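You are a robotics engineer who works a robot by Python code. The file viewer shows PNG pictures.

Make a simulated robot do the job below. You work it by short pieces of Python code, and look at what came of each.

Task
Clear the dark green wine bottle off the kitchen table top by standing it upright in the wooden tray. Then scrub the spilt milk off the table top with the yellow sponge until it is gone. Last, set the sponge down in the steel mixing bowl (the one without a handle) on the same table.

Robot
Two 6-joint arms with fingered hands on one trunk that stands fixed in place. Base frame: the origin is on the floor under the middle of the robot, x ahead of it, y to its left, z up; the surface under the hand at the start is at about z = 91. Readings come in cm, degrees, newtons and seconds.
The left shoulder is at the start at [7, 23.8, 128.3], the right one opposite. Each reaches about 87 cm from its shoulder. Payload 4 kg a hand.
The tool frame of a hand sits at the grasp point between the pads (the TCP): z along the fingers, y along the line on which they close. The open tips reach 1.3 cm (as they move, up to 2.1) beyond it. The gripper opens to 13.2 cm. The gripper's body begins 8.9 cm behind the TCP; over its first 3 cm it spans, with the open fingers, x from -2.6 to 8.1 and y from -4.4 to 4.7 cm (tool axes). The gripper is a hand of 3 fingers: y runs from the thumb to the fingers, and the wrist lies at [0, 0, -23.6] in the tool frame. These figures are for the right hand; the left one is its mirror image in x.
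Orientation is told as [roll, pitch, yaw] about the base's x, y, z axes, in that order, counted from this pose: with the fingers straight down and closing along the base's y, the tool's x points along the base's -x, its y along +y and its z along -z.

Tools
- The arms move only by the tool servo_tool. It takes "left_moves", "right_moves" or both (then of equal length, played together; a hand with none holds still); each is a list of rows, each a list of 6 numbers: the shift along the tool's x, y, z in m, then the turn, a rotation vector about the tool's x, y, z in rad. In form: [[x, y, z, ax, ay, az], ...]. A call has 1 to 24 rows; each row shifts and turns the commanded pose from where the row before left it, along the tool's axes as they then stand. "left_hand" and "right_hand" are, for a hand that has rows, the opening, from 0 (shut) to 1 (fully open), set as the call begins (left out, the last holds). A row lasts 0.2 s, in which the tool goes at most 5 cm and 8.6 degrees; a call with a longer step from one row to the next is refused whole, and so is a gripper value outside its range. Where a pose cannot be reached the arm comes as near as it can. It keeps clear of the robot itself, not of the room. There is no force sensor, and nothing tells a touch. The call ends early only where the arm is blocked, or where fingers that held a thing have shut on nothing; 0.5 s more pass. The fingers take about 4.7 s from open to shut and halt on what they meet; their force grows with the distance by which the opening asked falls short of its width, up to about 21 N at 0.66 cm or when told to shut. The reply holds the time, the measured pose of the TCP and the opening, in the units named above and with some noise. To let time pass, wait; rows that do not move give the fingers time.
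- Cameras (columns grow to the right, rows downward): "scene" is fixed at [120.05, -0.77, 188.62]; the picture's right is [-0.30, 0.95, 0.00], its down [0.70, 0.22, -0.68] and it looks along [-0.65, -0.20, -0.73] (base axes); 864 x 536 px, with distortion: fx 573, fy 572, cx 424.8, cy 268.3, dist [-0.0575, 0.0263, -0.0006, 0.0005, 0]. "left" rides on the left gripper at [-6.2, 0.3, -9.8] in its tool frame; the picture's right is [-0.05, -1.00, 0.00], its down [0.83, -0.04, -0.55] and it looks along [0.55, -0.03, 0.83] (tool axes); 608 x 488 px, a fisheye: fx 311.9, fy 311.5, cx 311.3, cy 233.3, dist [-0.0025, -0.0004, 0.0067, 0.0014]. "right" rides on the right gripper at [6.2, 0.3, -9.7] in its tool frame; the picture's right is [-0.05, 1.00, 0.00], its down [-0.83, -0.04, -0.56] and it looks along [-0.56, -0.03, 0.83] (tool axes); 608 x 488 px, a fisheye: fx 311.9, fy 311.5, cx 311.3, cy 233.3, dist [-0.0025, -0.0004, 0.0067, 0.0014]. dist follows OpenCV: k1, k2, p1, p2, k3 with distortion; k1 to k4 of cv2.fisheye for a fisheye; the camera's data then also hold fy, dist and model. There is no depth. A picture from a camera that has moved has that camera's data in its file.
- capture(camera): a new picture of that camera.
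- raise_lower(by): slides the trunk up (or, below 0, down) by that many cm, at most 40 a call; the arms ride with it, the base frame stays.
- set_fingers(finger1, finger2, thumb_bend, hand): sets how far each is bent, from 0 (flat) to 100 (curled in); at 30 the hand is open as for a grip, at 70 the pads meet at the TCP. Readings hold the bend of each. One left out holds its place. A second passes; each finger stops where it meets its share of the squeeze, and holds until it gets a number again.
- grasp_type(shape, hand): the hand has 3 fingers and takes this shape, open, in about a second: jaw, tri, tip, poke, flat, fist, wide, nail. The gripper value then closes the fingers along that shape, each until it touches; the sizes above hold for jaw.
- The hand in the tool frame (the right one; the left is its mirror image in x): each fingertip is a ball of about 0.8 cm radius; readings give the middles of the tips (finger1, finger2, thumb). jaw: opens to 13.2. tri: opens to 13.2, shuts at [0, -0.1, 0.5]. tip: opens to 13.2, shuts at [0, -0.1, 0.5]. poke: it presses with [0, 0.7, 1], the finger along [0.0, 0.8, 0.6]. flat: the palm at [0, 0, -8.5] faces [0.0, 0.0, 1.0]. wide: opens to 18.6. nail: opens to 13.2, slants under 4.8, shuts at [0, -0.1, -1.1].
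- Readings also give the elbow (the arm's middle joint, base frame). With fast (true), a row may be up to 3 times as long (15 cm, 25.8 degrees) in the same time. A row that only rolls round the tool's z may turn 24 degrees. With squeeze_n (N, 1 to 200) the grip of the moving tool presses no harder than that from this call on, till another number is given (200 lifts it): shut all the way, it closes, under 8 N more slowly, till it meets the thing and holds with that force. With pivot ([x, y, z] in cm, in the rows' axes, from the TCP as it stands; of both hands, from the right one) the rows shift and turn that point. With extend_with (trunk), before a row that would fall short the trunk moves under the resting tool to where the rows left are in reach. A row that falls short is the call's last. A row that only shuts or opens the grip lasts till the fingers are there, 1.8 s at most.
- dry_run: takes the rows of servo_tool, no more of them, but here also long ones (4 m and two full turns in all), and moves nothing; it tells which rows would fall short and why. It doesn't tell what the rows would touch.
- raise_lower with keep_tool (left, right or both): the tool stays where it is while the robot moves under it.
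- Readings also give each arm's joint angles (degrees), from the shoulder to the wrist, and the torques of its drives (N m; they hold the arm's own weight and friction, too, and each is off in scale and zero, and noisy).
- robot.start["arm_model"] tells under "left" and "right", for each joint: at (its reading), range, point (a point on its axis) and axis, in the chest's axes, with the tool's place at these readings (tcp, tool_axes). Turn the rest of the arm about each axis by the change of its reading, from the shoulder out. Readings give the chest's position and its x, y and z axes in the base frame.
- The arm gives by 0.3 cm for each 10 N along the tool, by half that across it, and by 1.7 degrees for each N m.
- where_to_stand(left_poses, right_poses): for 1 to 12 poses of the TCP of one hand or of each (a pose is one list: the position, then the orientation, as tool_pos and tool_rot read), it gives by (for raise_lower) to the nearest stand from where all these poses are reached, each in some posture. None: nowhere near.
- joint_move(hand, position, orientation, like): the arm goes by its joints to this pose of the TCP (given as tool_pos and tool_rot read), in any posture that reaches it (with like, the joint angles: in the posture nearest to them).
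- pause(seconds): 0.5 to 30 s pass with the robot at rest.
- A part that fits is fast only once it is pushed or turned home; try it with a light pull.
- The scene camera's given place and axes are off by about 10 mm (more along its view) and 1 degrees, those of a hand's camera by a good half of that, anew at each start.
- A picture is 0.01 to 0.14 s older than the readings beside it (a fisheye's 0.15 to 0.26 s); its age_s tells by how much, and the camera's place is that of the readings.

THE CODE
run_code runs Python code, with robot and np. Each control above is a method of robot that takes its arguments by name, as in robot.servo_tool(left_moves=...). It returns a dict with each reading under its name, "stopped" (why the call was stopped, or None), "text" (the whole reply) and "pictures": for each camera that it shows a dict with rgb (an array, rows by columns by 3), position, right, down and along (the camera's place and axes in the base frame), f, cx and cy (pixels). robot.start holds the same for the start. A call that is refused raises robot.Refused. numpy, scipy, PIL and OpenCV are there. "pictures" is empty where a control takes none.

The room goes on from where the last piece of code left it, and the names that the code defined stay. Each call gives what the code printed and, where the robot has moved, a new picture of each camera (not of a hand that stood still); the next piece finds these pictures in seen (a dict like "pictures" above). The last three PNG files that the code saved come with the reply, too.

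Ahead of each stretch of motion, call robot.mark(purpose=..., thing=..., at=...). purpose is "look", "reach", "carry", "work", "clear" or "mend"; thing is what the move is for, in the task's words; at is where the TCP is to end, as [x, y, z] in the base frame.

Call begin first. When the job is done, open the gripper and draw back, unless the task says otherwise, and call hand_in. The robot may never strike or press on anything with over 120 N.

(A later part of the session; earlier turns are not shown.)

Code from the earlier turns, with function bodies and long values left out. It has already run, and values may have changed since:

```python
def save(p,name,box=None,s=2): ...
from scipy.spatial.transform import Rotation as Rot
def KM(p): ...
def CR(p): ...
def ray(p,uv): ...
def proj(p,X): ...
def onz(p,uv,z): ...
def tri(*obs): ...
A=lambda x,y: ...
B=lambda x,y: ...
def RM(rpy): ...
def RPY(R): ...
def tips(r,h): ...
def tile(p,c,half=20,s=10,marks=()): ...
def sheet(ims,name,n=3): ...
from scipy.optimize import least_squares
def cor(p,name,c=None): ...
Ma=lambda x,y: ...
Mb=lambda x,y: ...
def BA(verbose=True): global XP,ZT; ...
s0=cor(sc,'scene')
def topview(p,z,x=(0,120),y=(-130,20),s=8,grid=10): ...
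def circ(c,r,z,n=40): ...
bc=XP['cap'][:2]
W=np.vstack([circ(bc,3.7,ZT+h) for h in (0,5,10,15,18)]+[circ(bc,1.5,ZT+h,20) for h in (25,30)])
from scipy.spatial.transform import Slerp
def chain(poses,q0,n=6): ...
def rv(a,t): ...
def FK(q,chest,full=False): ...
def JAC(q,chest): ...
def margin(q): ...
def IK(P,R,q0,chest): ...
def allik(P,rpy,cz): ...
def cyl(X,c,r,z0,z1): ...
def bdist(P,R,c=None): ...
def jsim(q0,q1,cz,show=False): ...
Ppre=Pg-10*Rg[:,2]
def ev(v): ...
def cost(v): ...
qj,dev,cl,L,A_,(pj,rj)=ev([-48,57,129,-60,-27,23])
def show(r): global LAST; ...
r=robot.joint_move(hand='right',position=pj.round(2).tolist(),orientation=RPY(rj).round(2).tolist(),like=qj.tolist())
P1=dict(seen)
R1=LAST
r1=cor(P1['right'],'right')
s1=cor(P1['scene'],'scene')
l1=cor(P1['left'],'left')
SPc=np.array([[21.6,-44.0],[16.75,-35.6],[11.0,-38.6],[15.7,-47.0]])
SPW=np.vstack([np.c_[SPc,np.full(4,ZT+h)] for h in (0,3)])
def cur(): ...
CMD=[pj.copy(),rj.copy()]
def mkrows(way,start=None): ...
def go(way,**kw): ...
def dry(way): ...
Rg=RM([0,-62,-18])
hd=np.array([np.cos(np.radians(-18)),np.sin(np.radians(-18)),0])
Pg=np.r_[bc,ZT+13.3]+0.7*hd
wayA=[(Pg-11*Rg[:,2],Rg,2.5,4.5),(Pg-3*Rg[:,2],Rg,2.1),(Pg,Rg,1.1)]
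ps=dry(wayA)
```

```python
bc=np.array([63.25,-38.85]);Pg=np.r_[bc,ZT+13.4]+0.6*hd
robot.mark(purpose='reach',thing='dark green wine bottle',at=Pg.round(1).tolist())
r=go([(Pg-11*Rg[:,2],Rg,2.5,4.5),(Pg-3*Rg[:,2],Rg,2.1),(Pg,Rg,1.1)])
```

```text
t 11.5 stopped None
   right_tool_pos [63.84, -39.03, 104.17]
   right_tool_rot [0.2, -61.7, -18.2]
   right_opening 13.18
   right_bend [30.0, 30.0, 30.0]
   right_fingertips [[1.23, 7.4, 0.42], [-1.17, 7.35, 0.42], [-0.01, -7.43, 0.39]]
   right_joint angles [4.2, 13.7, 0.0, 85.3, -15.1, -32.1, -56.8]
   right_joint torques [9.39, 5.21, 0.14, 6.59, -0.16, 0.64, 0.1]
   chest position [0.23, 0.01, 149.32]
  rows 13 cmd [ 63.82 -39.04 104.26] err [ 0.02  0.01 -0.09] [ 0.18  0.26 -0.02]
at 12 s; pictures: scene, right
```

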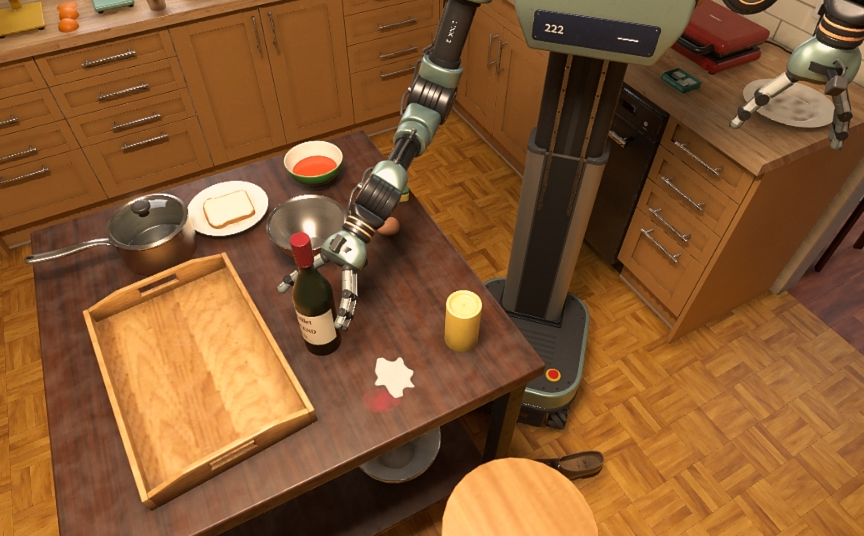

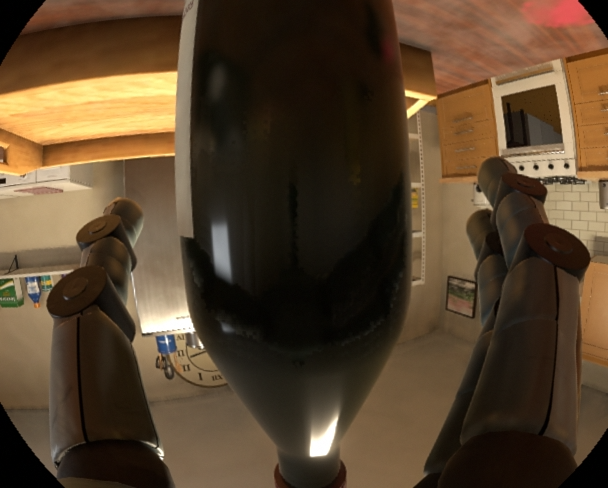

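```python
P2=dict(seen);R2_=LAST;r2=cor(P2['right'],'right')
def cylfit(p,L,Rr,rad=None):
    def f(v):
        out=[]
        for sgn,us in((1,L),(-1,Rr)):
            for u in us:
                o,d=ray(p,u);d2=d[:2]/np.linalg.norm(d[:2]);w=v[:2]-o[:2]
                out.append(d2[0]*w[1]-d2[1]*w[0]-sgn*rad)
        return out
    s=least_squares(f,bc);return s.x,s.fun
for rad in (3.6,3.7): print(rad,cylfit(r2,[(177,80),(175,150),(181,250)],[(402,70),(410,150),(412,250)],rad))
W=np.vstack([circ(bc,3.65,ZT+h,60) for h in (0,5,10,15)]+[circ(bc,1.5,ZT+h,20) for h in (25,30)])
tile(r2,(304,244),244,2,proj(r2,W)).save('a.png')
```

```text
3.6 (array([ 62.8 , -38.83]), array([ 0.01,  0.01, -0.02, -0.01, -0.02,  0.02]))
3.7 (array([ 63.05, -38.94]), array([ 0.01,  0.01, -0.02, -0.01, -0.02,  0.02]))
at 12 s; pictures: a.png
```

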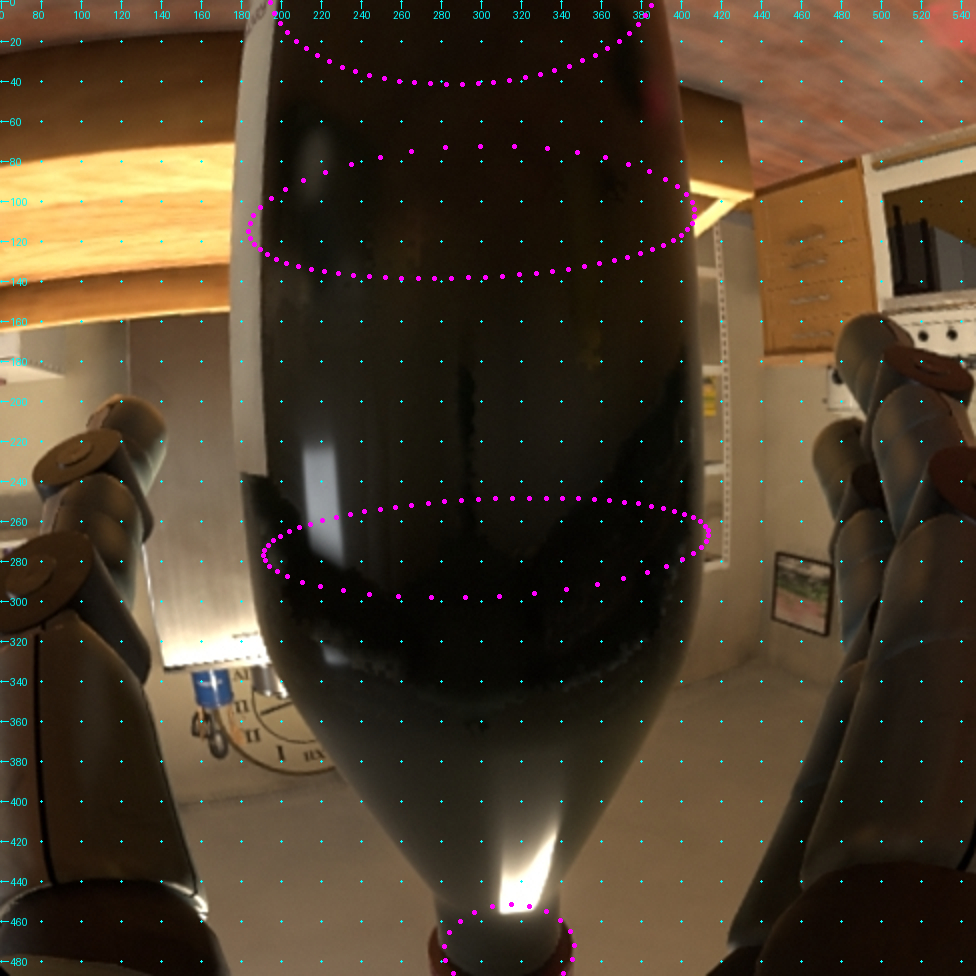

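```python
r=robot.servo_tool(right_moves=[[0]*6]*2,right_hand=0);show(r)
```

```text
t 15.3 stopped None
   right_tool_pos [64.0, -39.21, 104.08]
   right_tool_rot [0.3, -61.7, -18.2]
   right_opening 6.3
   right_bend [51.0, 53.0, 50.0]
   right_fingertips [[1.18, 3.97, 0.42], [-1.16, 3.63, 0.49], [-0.05, -4.23, 0.32]]
   right_joint angles [4.3, 13.7, 0.0, 85.3, -15.0, -32.1, -56.8]
   right_joint torques [8.25, 4.94, 0.17, 6.2, -0.34, 0.42, 0.08]
   chest position [0.28, -0.0, 149.31]
at 15 s; pictures: scene, right
```

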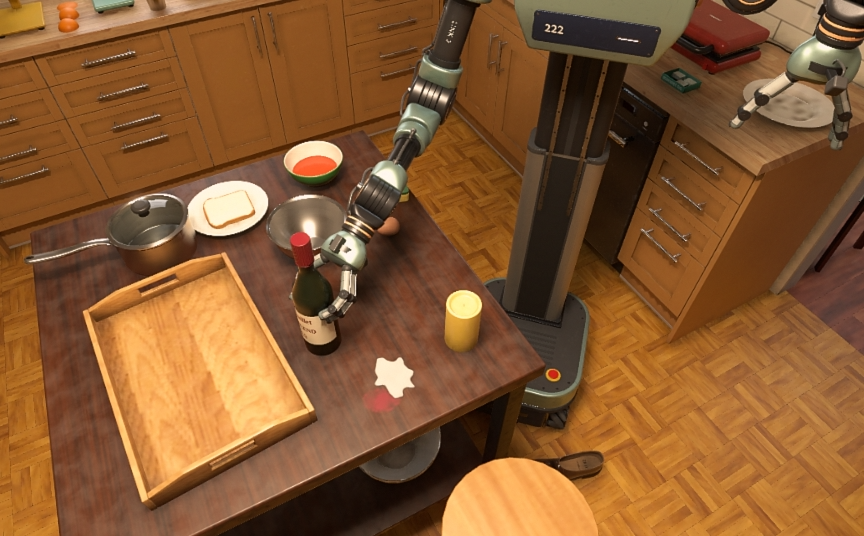

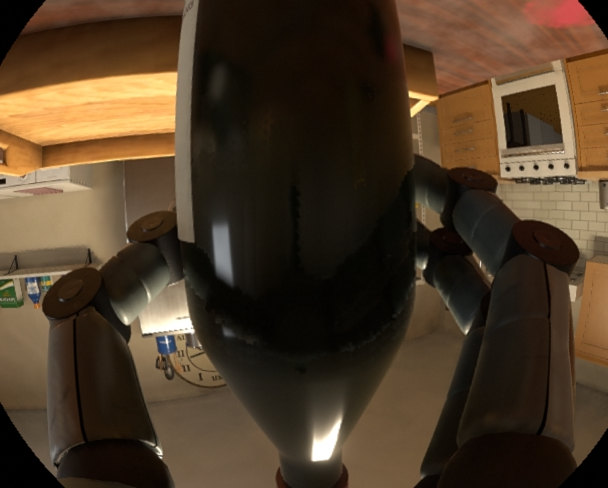

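```python
P3=dict(seen);R3=LAST
robot.mark(purpose='carry',thing='dark green wine bottle',at=[71.0,-58.0,105.3])
r=go([(Pg+[0,0,1.5],Rg,.8),(Pg+[0,0,8],Rg,1.7)])
```

```text
t 17.0 stopped None
   right_tool_pos [63.74, -39.05, 112.33]
   right_tool_rot [0.1, -61.9, -18.1]
   right_opening 1.15
   right_bend [73.0, 73.0, 68.0]
   right_fingertips [[1.21, 0.29, -0.06], [-1.18, 0.28, 0.14], [0.07, -0.53, -0.2]]
   right_joint angles [4.6, 17.4, 0.0, 99.2, -7.9, -45.9, -61.3]
   right_joint torques [9.38, 4.59, 0.15, 5.94, -0.15, 0.63, 0.03]
   chest position [0.33, 0.06, 149.22]
  rows 6 cmd [ 63.82 -39.04 112.26] err [-0.08 -0.01  0.07] [ 0.08  0.08 -0.01]
at 17 s; pictures: scene, right
```

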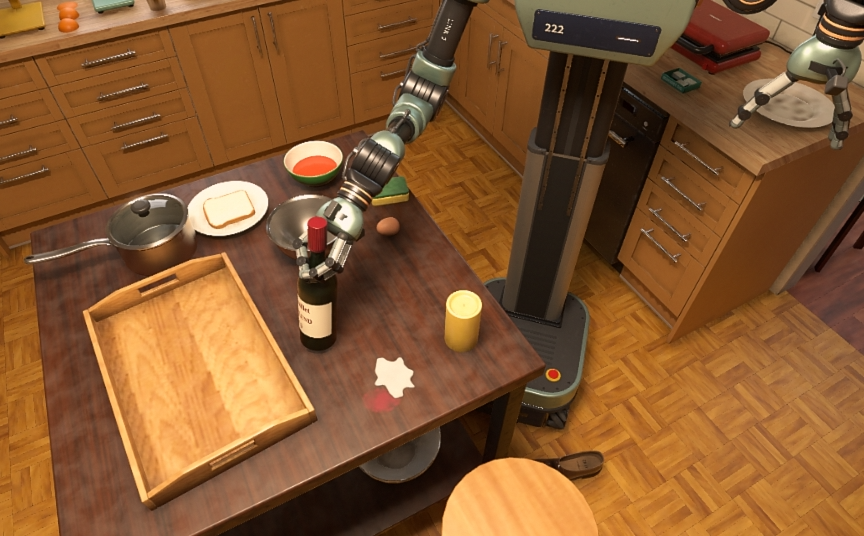

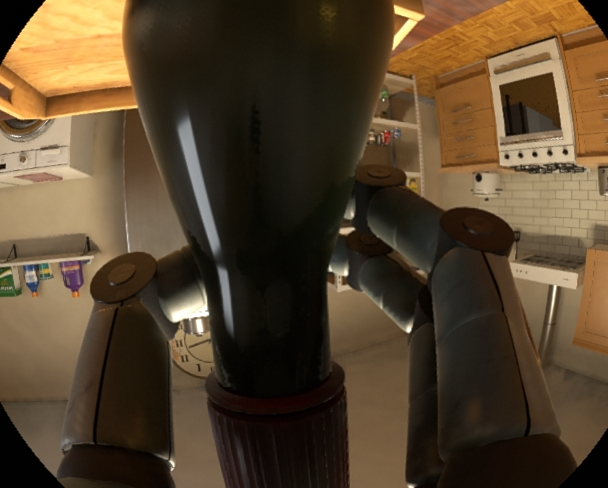

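```python
P4=dict(seen);R4=LAST
a=robot.capture(camera='scene');b=robot.capture(camera='right');print(a['text'])
s4=cor(a['pictures']['scene'],'scene');r4=cor(b['pictures']['right'],'right')
sheet([tile(P3['scene'],(322,285),75,6),tile(P4['scene'],(322,285),75,6)],'a.png')
sheet([tile(s4,(322,285),75,6),tile(r4,(304,244),244,2)],'b.png')
```

```text
taken
at 17 s; pictures: a.png, b.png
```

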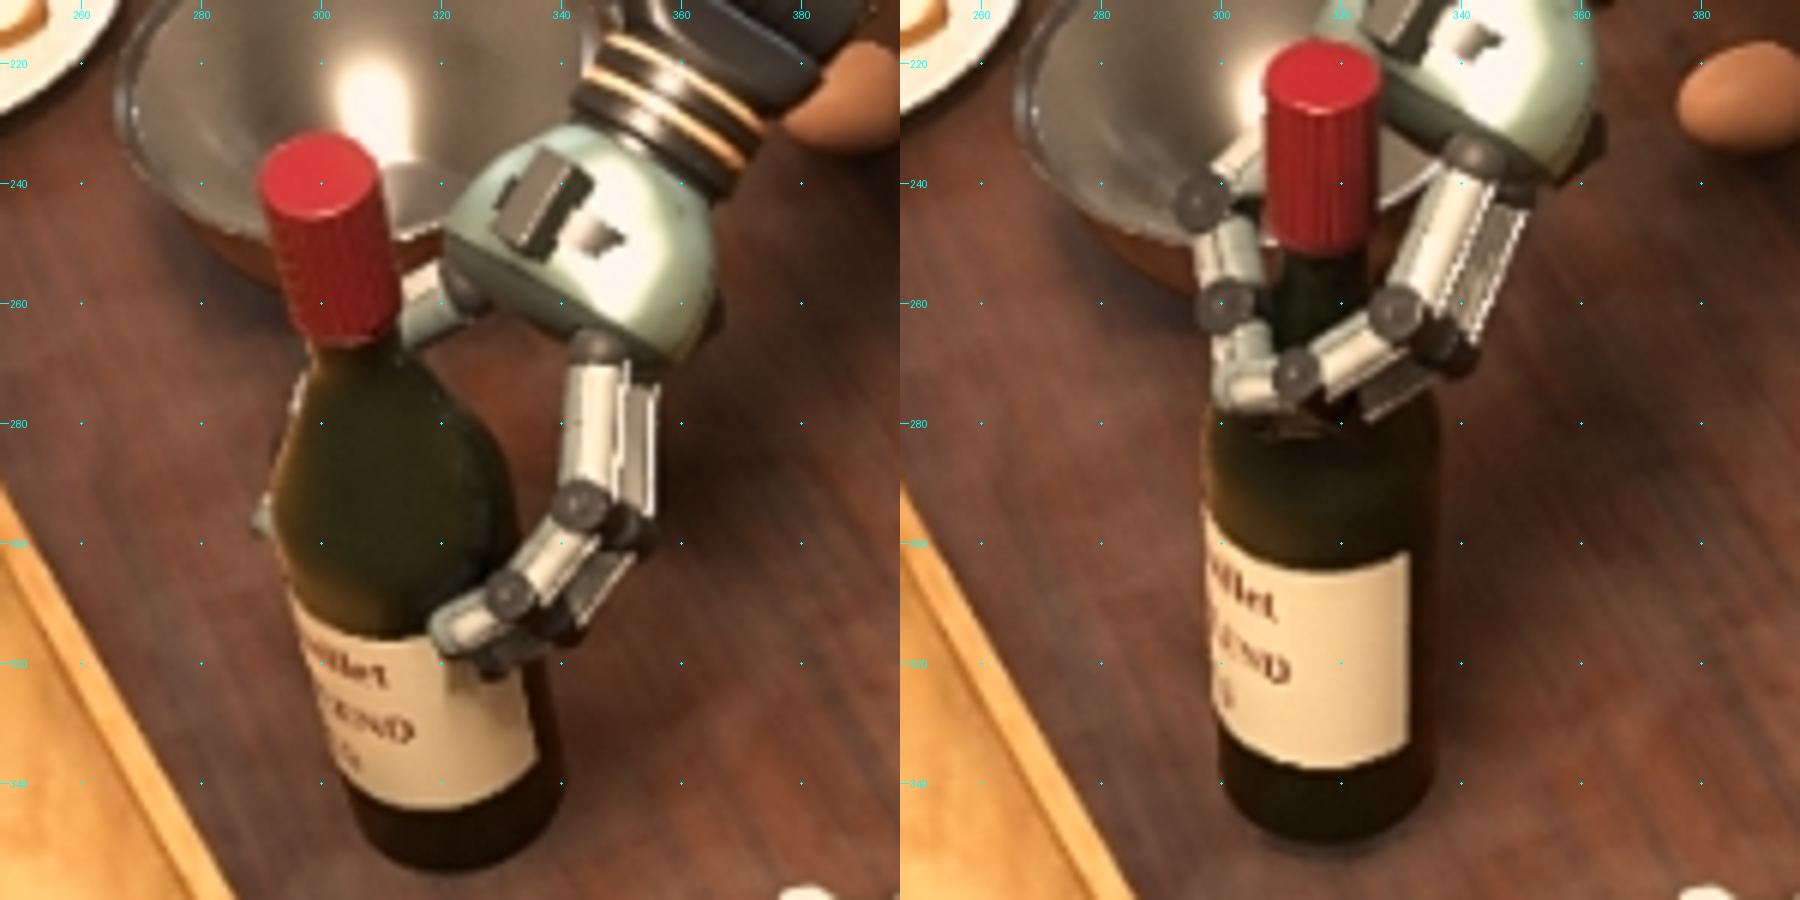

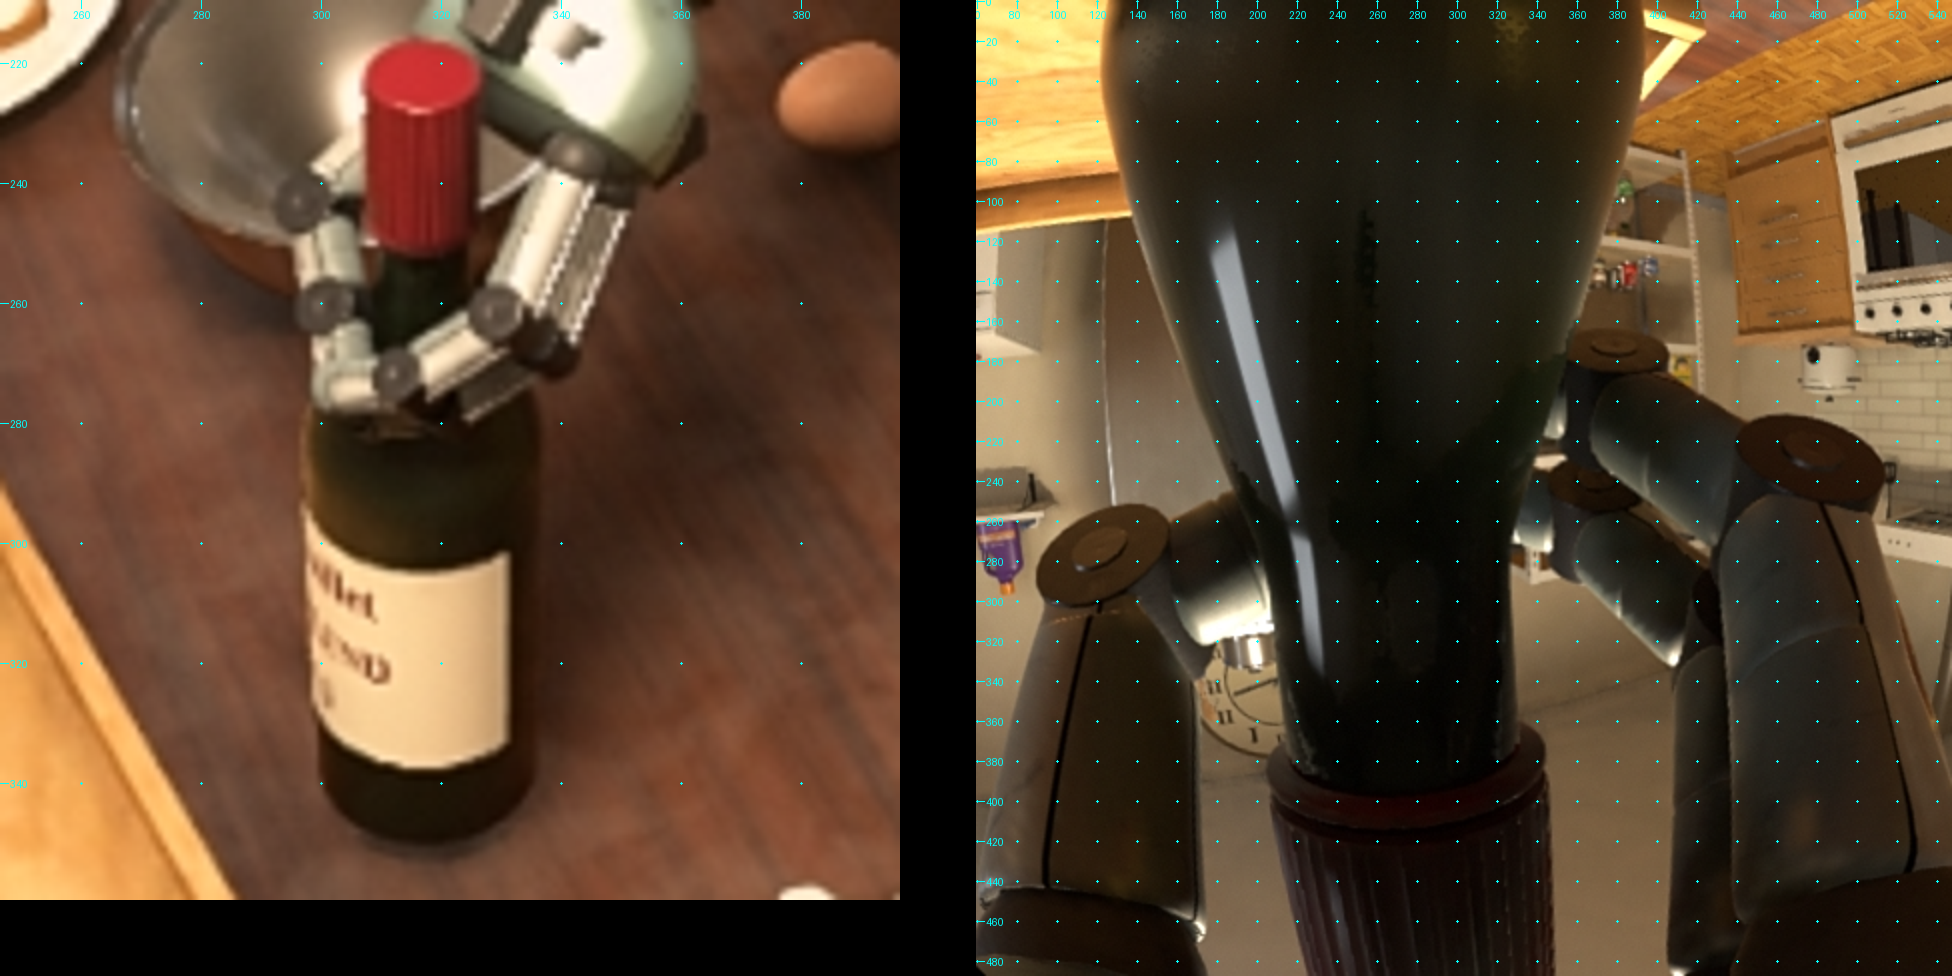

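View /workdir/runs/start0/a.png

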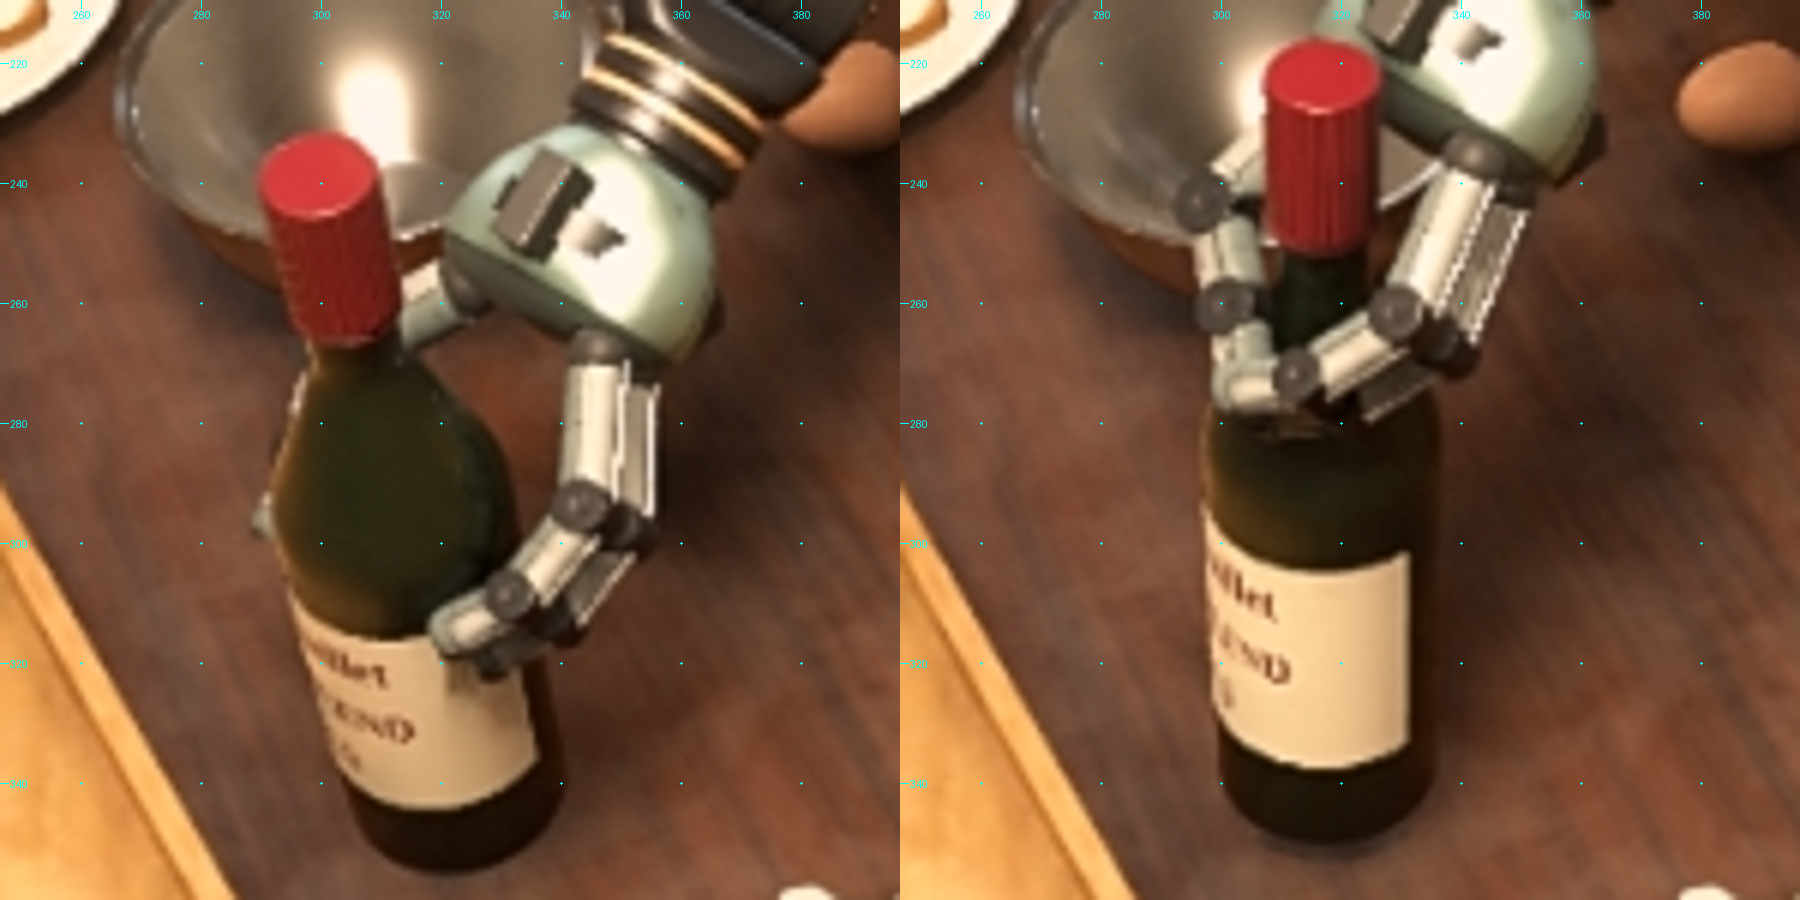

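View /workdir/runs/start0/b.png

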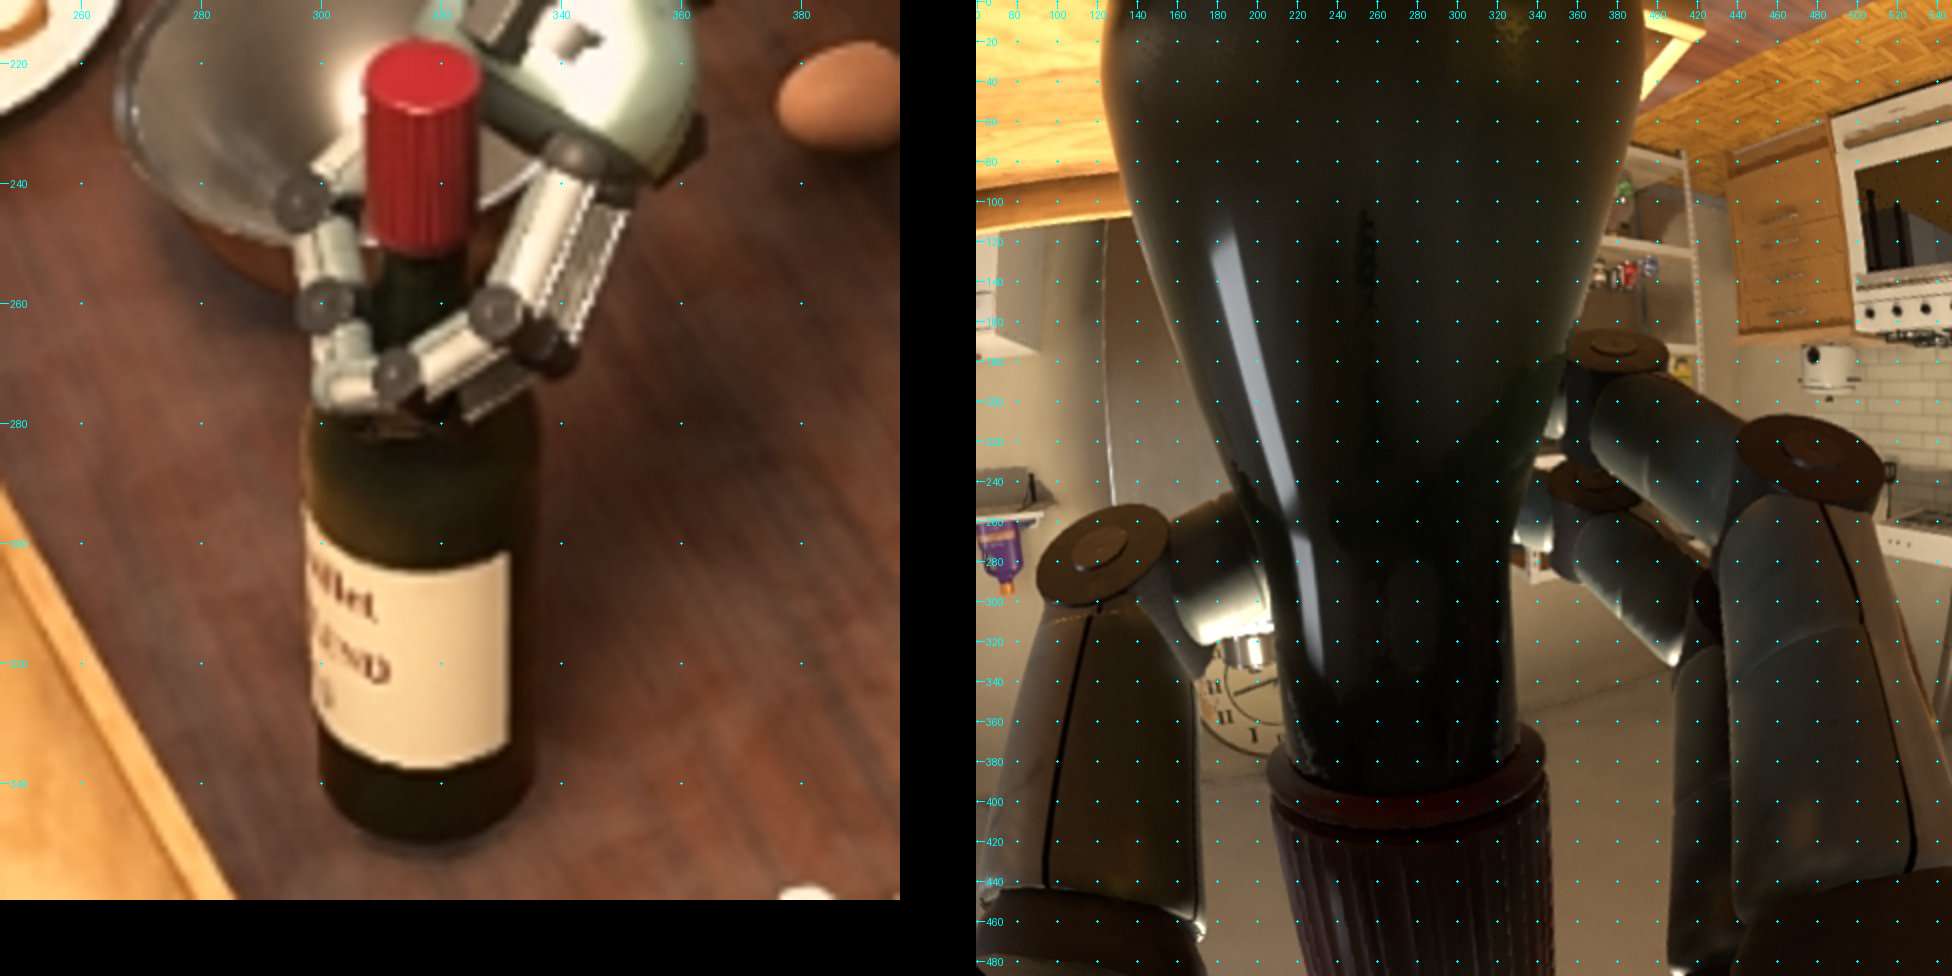

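```python
# finger joints in tool frame
def intool(p,rd,uv,xp):
    o,d=ray(p,uv);P=np.array(rd['right_tool_pos']);R=RM(rd['right_tool_rot']);o=R.T@(o-P);d=R.T@d;return o+d*(xp-o[0])/d[0]
r3=cor(P3['right'],'right');s3=cor(P3['scene'],'scene')
for nm,p,rd,f,t in [('30',r2,R2_,[(556,246),(523,183)],[(76,290),(99,227)]),('51',r3,R3,[(545,240),(472,178)],[(70,291),(150,225)]),('73',r4,R4,[(477,224),(378,173)],[(121,273)])]:
    print(nm,[intool(p,rd,u,2.2) for u in f],[intool(p,rd,u,1.05) for u in t])
print('scene51',[intool(s3,R3,u,-2.2) for u in [(346,267),(343,292.5),(331,308)]])
print('scene73',[intool(s4,R4,u,-2.2) for u in [(342,235),(329.5,261),(312.3,271.5)]],[intool(s4,R4,u,-1.05) for u in [(296,243),(300,260.5)]])
print('scene30',[intool(s1,R1,u,-1.05) for u in [(369,154),(349.5,169),(339.8,182.3)]])
# bottle pose: tilt about base edge
lab0=onz(s0,(320,335),ZT+3)
def bpose(v):
    rvv=np.array([v[2],v[3],0]);Rb=Rot.from_rotvec(rvv).as_matrix();return np.array([v[0],v[1],ZT+3.4*np.sin(np.linalg.norm(rvv))]),Rb
def sil(p,u,b,ax):
    o,d=ray(p,u);n=np.cross(d,ax);return abs((b-o)@n/np.linalg.norm(n))
def f(v):
    b,Rb=bpose(v);ax=Rb[:,2]
    r=list((proj(s4,b+30*ax)[0]-(316.8,222))*.15)
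    r+=[sil(s4,u,b,ax)-3.7 for u in [(297,300),(299,330),(336.8,300),(335.7,330)]]
    r+=[sil(r4,(213,350),b,ax)-sil(r4,(328,350),b,ax),sil(r4,(123,20),b,ax)-3.68,sil(r4,(394,20),b,ax)-3.68]
    ring=b+circ((0,0),3.45,0.1,90)@Rb.T;r.append((proj(s4,ring)[:,1].max()-350)*.2)
    return r
s=least_squares(f,[62,-39,-.05,-.2]);b4,Rb4=bpose(s.x);print(s.fun,b4,Rb4[:,2],np.degrees(np.linalg.norm(s.x[2:])),'neck r',sil(r4,(213,350),b4,Rb4[:,2]),'cap r',sil(r4,(210,420),b4,Rb4[:,2]))
print('check upright ring',proj(s0,circ((63.05,-38.94),3.45,ZT+.1,90))[:,1].max())
print('axis at finger height',b4+Rb4[:,2]*22)
```

```text
30 [array([ 2.2,  5.5, -5.3]), array([ 2.2 ,  6.54, -2.34])] [array([ 1.05, -5.59, -4.98]), array([ 1.05, -6.81, -1.91])]
51 [array([ 2.2 ,  5.35, -5.18]), array([ 2.2 ,  4.89, -2.21])] [array([ 1.05, -5.78, -5.14]), array([ 1.05, -4.55, -2.11])]
73 [array([ 2.2 ,  3.74, -4.38]), array([ 2.2 ,  2.11, -1.78])] [array([ 1.05, -4.43, -4.22])]
scene51 [array([-2.2 ,  3.31, -9.24]), array([-2.2 ,  5.49, -4.96]), array([-2.2 ,  5.02, -1.49])]
scene73 [array([-2.2 ,  3.24, -9.06]), array([-2.2 ,  3.84, -4.11]), array([-2.2 ,  2.03, -1.11])] [array([-1.05, -4.65, -4.08]), array([-1.05, -2.  , -1.74])]
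scene30 [array([-1.05, -2.63, -8.47]), array([-1.05, -5.81, -4.68]), array([-1.05, -7.02, -1.44])]
[-0.03  0.04  0.07 -0.07  0.03 -0.04  0.03 -0.13 -0.    0.06] [ 62.72 -40.43  91.39] [-0.13  0.08  0.99] 8.982031048560257 neck r 1.336511721240633 cap r 1.6881071393512084
check upright ring 355.9570154258607
axis at finger height [ 59.83 -38.58 113.12]
at 17 s; pictures: none, as the robot has not moved
```

```python
Pm=np.array([66.7,-41.3,112.4])
robot.mark(purpose='mend',thing='dark green wine bottle',at=Pm.tolist())
r=go([(Pm,Rg,.42)])
sA=cor(robot.capture(camera='scene')['pictures']['scene'],'scene')
bc=np.array([62.75,-40.45])
def bw(c,z=None):
    z=ZT if z is None else z
    return np.vstack([circ(c,3.7,z+h,50) for h in (0.5,5,10,15)]+[circ(c,1.65,z+h,20) for h in (25,30)])
im=sA['rgb'].astype(int);u=proj(sA,np.r_[bc,ZT+30])[0];pix=im[int(round(u[1])),int(round(u[0]))];print(u,pix)
if pix[0]>180 and pix[1]<100:
    show(robot.servo_tool(right_moves=[[0]*6]*2,right_hand=1))
tile(sA,(322,285),75,6,proj(sA,bw(bc))).save('a.png')
```

```text
t 19.3 stopped None
   right_tool_pos [66.65, -41.33, 112.2]
   right_tool_rot [0.1, -61.8, -18.2]
   right_opening 0.0
   right_bend [73.0, 73.0, 72.0]
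   right_fingertips [[1.21, 0.18, 0.26], [-1.17, 0.09, 0.37], [-0.07, -0.45, 0.13]]
   right_joint angles [9.9, 19.0, 0.0, 91.7, -4.9, -43.5, -63.0]
   right_joint torques [10.71, 5.87, 0.17, 6.54, -0.34, 0.63, 0.1]
   chest position [0.23, -0.01, 149.3]
  rows 9 cmd [ 66.7 -41.3 112.4] err [-0.05 -0.03 -0.2 ] [ 0.11  0.18 -0.11]
[292.89 235.82] [216  58  58]
t 20.6 stopped None
   right_tool_pos [66.64, -41.33, 112.22]
   right_tool_rot [0.2, -61.8, -18.1]
   right_opening 13.14
   right_bend [30.0, 30.0, 29.0]
   right_fingertips [[1.22, 7.44, 0.42], [-1.2, 7.35, 0.51], [-0.02, -7.6, 0.36]]
   right_joint angles [9.9, 19.0, 0.0, 91.7, -5.0, -43.5, -63.0]
   right_joint torques [10.67, 5.76, 0.17, 6.25, -0.25, 0.64, 0.07]
   chest position [0.23, -0.01, 149.3]
at 21 s; pictures: scene, right, a.png
```

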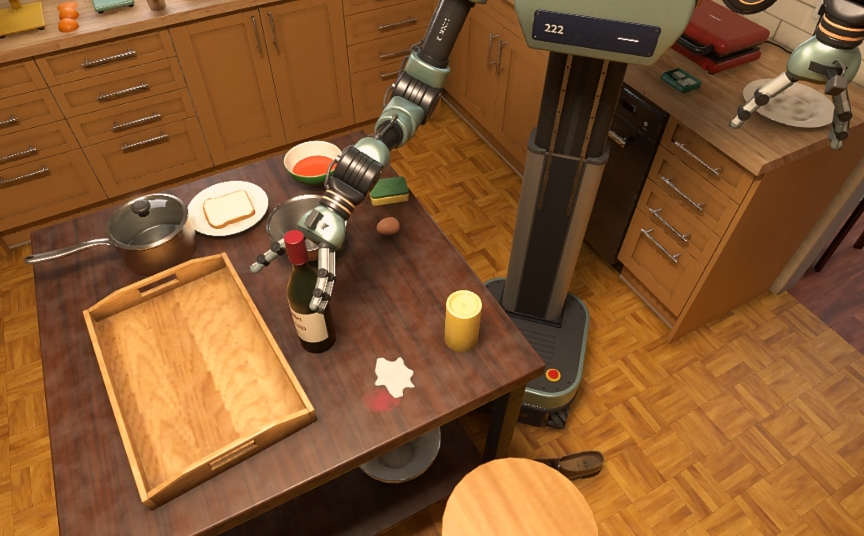

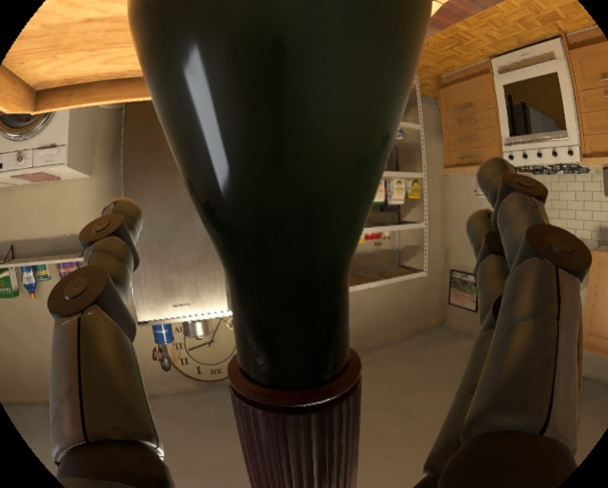

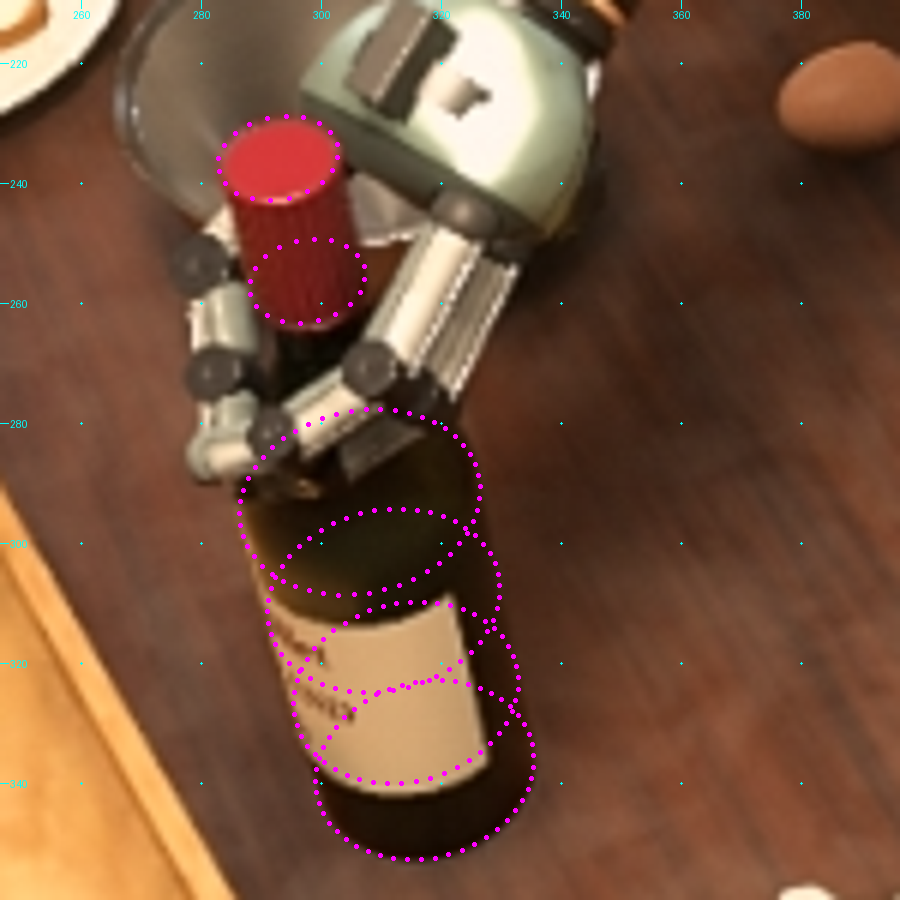

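```python
P5=dict(seen);R5=LAST;r5=cor(P5['right'],'right');s5=cor(P5['scene'],'scene')
print(cylfit(r5,[(233,330)],[(349,330)],1.335),cylfit(r5,[(232,400)],[(361,400)],1.66),cylfit(r5,[(127,2)],[(432,2)],3.62))
tile(s5,(322,285),75,6,proj(s5,bw(bc))).save('a.png')
def H(a): return np.array([np.cos(np.radians(a)),np.sin(np.radians(a)),0])
for cz in (133,135):
  for ya,yb in ((-25,-35),(-30,-42)):
    print(cz,ya)
    B0=np.r_[bc,ZT+12.3];B1=np.array([73.,-56,ZT+13.3])
    chain([(Pm,[0,-62,-18],149.1),(Pm,[0,-62,-18],cz),(B0+3.5*H(ya)+[0,0,6.5],[0,-90,ya],cz),(B0+4.3*H(ya),[0,-90,ya],cz),(B0+4.3*H(ya)+[0,0,7],[0,-90,ya],cz),(B1+4.3*H(yb)+[0,0,6],[0,-90,yb],cz),(B1+4.3*H(yb),[0,-90,yb],cz),(B1-7*H(yb)+[0,0,7],[0,-80,yb],cz)],LAST['right_joint angles'])
```

```text
(array([ 62.86, -40.05]), array([-0.,  0.])) (array([ 62.99, -40.09]), array([0., 0.])) (array([ 62.99, -40.1 ]), array([-0., -0.]))
133 -25
[ 66.7 -41.3 112.4] [0, -62, -18] 133 [ 20.22  25.84   0.   107.76   4.51 -69.03 -66.45] err 0.00 margin 36 elbow [ 19.95 -37.81 107.04]
[ 65.92 -41.93 109.66] [0, -90, -25] 133 [  6.4   16.45   0.   101.62 -43.65 -33.04 -33.66] err 0.01 margin 35 elbow [ 13.57 -32.91 102.85]
[ 66.65 -42.27 103.16] [0, -90, -25] 133 [  6.3   13.97   0.    90.13 -62.39 -25.81 -15.07] err 0.00 margin 37 elbow [ 13.56 -31.58 102.48]
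[ 66.65 -42.27 110.16] [0, -90, -25] 133 [  7.9   16.8    0.   100.56 -42.41 -33.09 -34.63] err 0.00 margin 37 elbow [ 14.36 -33.11 103.08]
[ 76.52 -58.47 110.16] [0, -90, -35] 133 [ 35.28  23.88   0.    56.23 -61.32 -22.29 -10.09] err 0.00 margin 42 elbow [ 26.54 -36.81 110.88]
[ 76.52 -58.47 104.16] [0, -90, -35] 133 [ 37.57  21.53   0.    42.19 -94.33 -20.55  22.71] err 0.00 margin 40 elbow [ 27.72 -35.6  111.27]
[ 67.27 -51.98 111.16] [0, -80, -35] 133 [ 15.72  27.61   0.    95.63 -25.51 -48.23 -39.8 ] err 0.00 margin 45 elbow [ 17.74 -38.7  106.54]
133 -30
[ 66.7 -41.3 112.4] [0, -62, -18] 133 [ 20.22  25.84   0.   107.76   4.51 -69.03 -66.45] err 0.00 margin 36 elbow [ 19.95 -37.81 107.04]
[ 65.78 -42.2  109.66] [0, -90, -30] 133 [  7.93  12.95   0.   100.54 -50.28 -36.76 -31.56] err 0.01 margin 36 elbow [ 14.44 -31.02 102.54]
[ 66.47 -42.6  103.16] [0, -90, -30] 133 [  7.68  11.27   0.    89.08 -66.99 -30.53 -13.58] err 0.00 margin 34 elbow [ 14.34 -30.1  102.31]
[ 66.47 -42.6  110.16] [0, -90, -30] 133 [  9.36  13.49   0.    99.53 -49.08 -36.84 -32.31] err 0.00 margin 35 elbow [ 15.2  -31.32 102.8 ]
[ 76.2  -58.88 110.16] [0, -90, -42] 133 [ 37.95  21.13   0.    53.2  -68.1  -29.66  -6.17] err 0.00 margin 39 elbow [ 27.91 -35.39 111.35]
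[ 76.2  -58.88 104.16] [0, -90, -42] 133 [ 40.82  19.09   0.    37.89 -93.18 -28.29  19.93] err 0.00 margin 36 elbow [ 29.23 -34.32 112.12]
[ 67.8  -51.32 111.16] [0, -80, -42] 133 [ 19.99  20.66   0.    92.32 -36.1  -52.97 -37.9 ] err 0.00 margin 43 elbow [ 20.24 -35.15 105.91]
135 -25
[ 66.7 -41.3 112.4] [0, -62, -18] 135 [ 18.25  25.15   0.   106.57   3.44 -66.02 -66.02] err 0.00 margin 37 elbow [ 19.1  -37.46 108.45]
[ 65.92 -41.93 109.66] [0, -90, -25] 135 [  5.71  15.6    0.    98.87 -48.5  -30.71 -28.98] err 0.00 margin 37 elbow [ 13.22 -32.46 104.64]
[ 66.65 -42.27 103.16] [0, -90, -25] 135 [  6.33  13.22   0.    86.58 -70.04 -24.4   -7.46] err 0.00 margin 36 elbow [ 13.59 -31.17 104.38]
[ 66.65 -42.27 110.16] [0, -90, -25] 135 [  7.18  15.97   0.    97.88 -47.17 -30.74 -30.04] err 0.00 margin 37 elbow [ 13.99 -32.66 104.86]
[ 76.52 -58.47 110.16] [0, -90, -35] 135 [ 35.58  23.11   0.    52.33 -70.68 -21.13  -0.76] err 0.00 margin 41 elbow [ 26.75 -36.42 112.85]
[ 76.52 -58.47 104.16] [0, -90, -35] 135 [  39.74   20.7     0.     35.01 -108.48  -21.73   36.65] err 0.00 margin 33 elbow [ 28.64 -35.17 113.94]
[ 67.27 -51.98 111.16] [0, -80, -35] 135 [ 14.71  26.56   0.    93.5  -28.19 -45.7  -37.48] err 0.00 margin 45 elbow [ 17.34 -38.17 108.1 ]
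135 -30
[ 66.7 -41.3 112.4] [0, -62, -18] 135 [ 18.25  25.15   0.   106.57   3.44 -66.02 -66.02] err 0.00 margin 37 elbow [ 19.1  -37.46 108.45]
[ 65.78 -42.2  109.66] [0, -90, -30] 135 [  7.22  12.3    0.    97.79 -54.77 -34.71 -26.84] err 0.00 margin 35 elbow [ 14.08 -30.67 104.37]
[ 66.47 -42.6  103.16] [0, -90, -30] 135 [  7.69  10.67   0.    85.51 -73.41 -29.35  -6.86] err 0.00 margin 34 elbow [ 14.36 -29.78 104.25]
[ 66.47 -42.6  110.16] [0, -90, -30] 135 [  8.61  12.84   0.    96.84 -53.51 -34.76 -27.68] err 0.00 margin 34 elbow [ 14.81 -30.96 104.62]
[ 76.2  -58.88 110.16] [0, -90, -42] 135 [ 38.36  20.47   0.    49.06 -75.26 -28.76   1.33] err 0.00 margin 38 elbow [ 28.15 -35.05 113.39]
[ 76.2  -58.88 104.16] [0, -90, -42] 135 [  43.7    18.36    0.     29.27 -104.94  -29.32   31.99] err 0.00 margin 27 elbow [ 30.35 -33.94 115.16]
[ 67.8  -51.32 111.16] [0, -80, -42] 135 [ 18.96  19.93   0.    90.18 -38.53 -50.71 -35.16] err 0.00 margin 42 elbow [ 19.79 -34.76 107.55]
at 21 s; pictures: a.png
```

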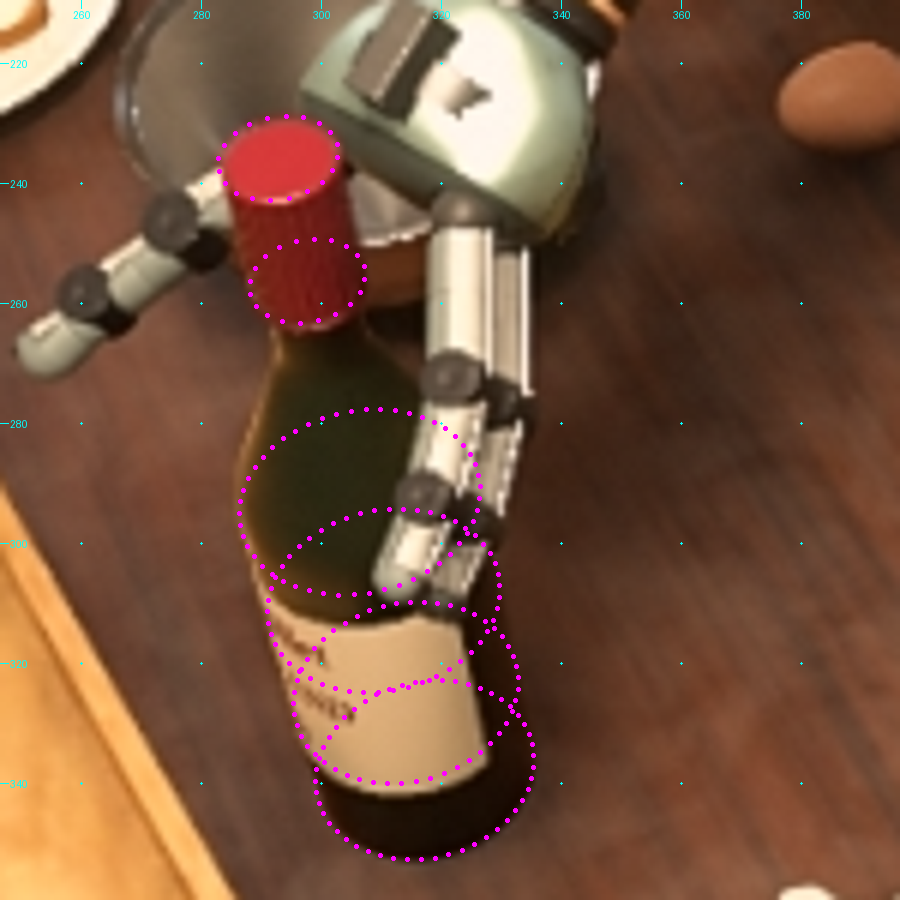

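```python
bc=np.array([62.95,-40.2]);ya=-25;Rh=RM([0,-90,ya]);B0=np.r_[bc,ZT+12.0]
robot.mark(purpose='mend',thing='dark green wine bottle',at=(B0+4.2*H(ya)).round(1).tolist())
r=robot.raise_lower(by=-16,keep_tool='right');show(r)
p,R=cur();print(p-CMD[0])
if np.linalg.norm(p-CMD[0])<.6 and not r['stopped']:
    way=[(B0+3.2*H(ya)+[0,0,7.5],Rh,1.5,4),(B0+3.4*H(ya)+[0,0,2],Rh,1.4),(B0+4.0*H(ya),Rh,1.1)]
    rows,_=mkrows(way);d=robot.dry_run(right_moves=rows)['text'];print(d)
    if d.startswith('every'): r=go(way)
```

```text
t 23.7 stopped None
   right_tool_pos [66.51, -41.33, 112.43]
   right_tool_rot [0.2, -61.8, -18.1]
   right_opening 13.14
   right_bend [30.0, 30.0, 28.0]
   right_fingertips [[1.22, 7.44, 0.42], [-1.2, 7.35, 0.51], [-0.02, -7.6, 0.36]]
   right_joint angles [20.0, 26.2, 0.0, 107.9, 4.8, -68.9, -66.1]
   right_joint torques [11.39, 6.12, 0.15, 4.95, -0.34, 0.76, 0.08]
   chest position [0.29, -0.12, 133.24]
[-0.19 -0.03  0.03]
every row is in reach
right fingertips at the last pose, as now bent (base frame): [[70.1, -35.4, 101.6], [70.1, -35.4, 104.0], [63.7, -48.9, 102.8]]
t 26.9 stopped None
   right_tool_pos [66.54, -41.87, 102.66]
   right_tool_rot [19.1, -89.7, -44.2]
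   right_opening 13.14
   right_bend [30.0, 30.0, 28.0]
   right_fingertips [[1.22, 7.44, 0.42], [-1.2, 7.35, 0.51], [-0.02, -7.6, 0.36]]
   right_joint angles [6.1, 13.2, 0.0, 89.6, -64.4, -25.7, -13.5]
   right_joint torques [10.22, 4.31, 0.12, 6.71, -0.3, 0.19, 0.04]
   chest position [0.28, -0.1, 133.24]
  rows 14 cmd [ 66.58 -41.89 102.86] err [-0.04  0.02 -0.2 ] [ 0.21  0.22 -0.1 ]
at 27 s; pictures: scene, right, left
```

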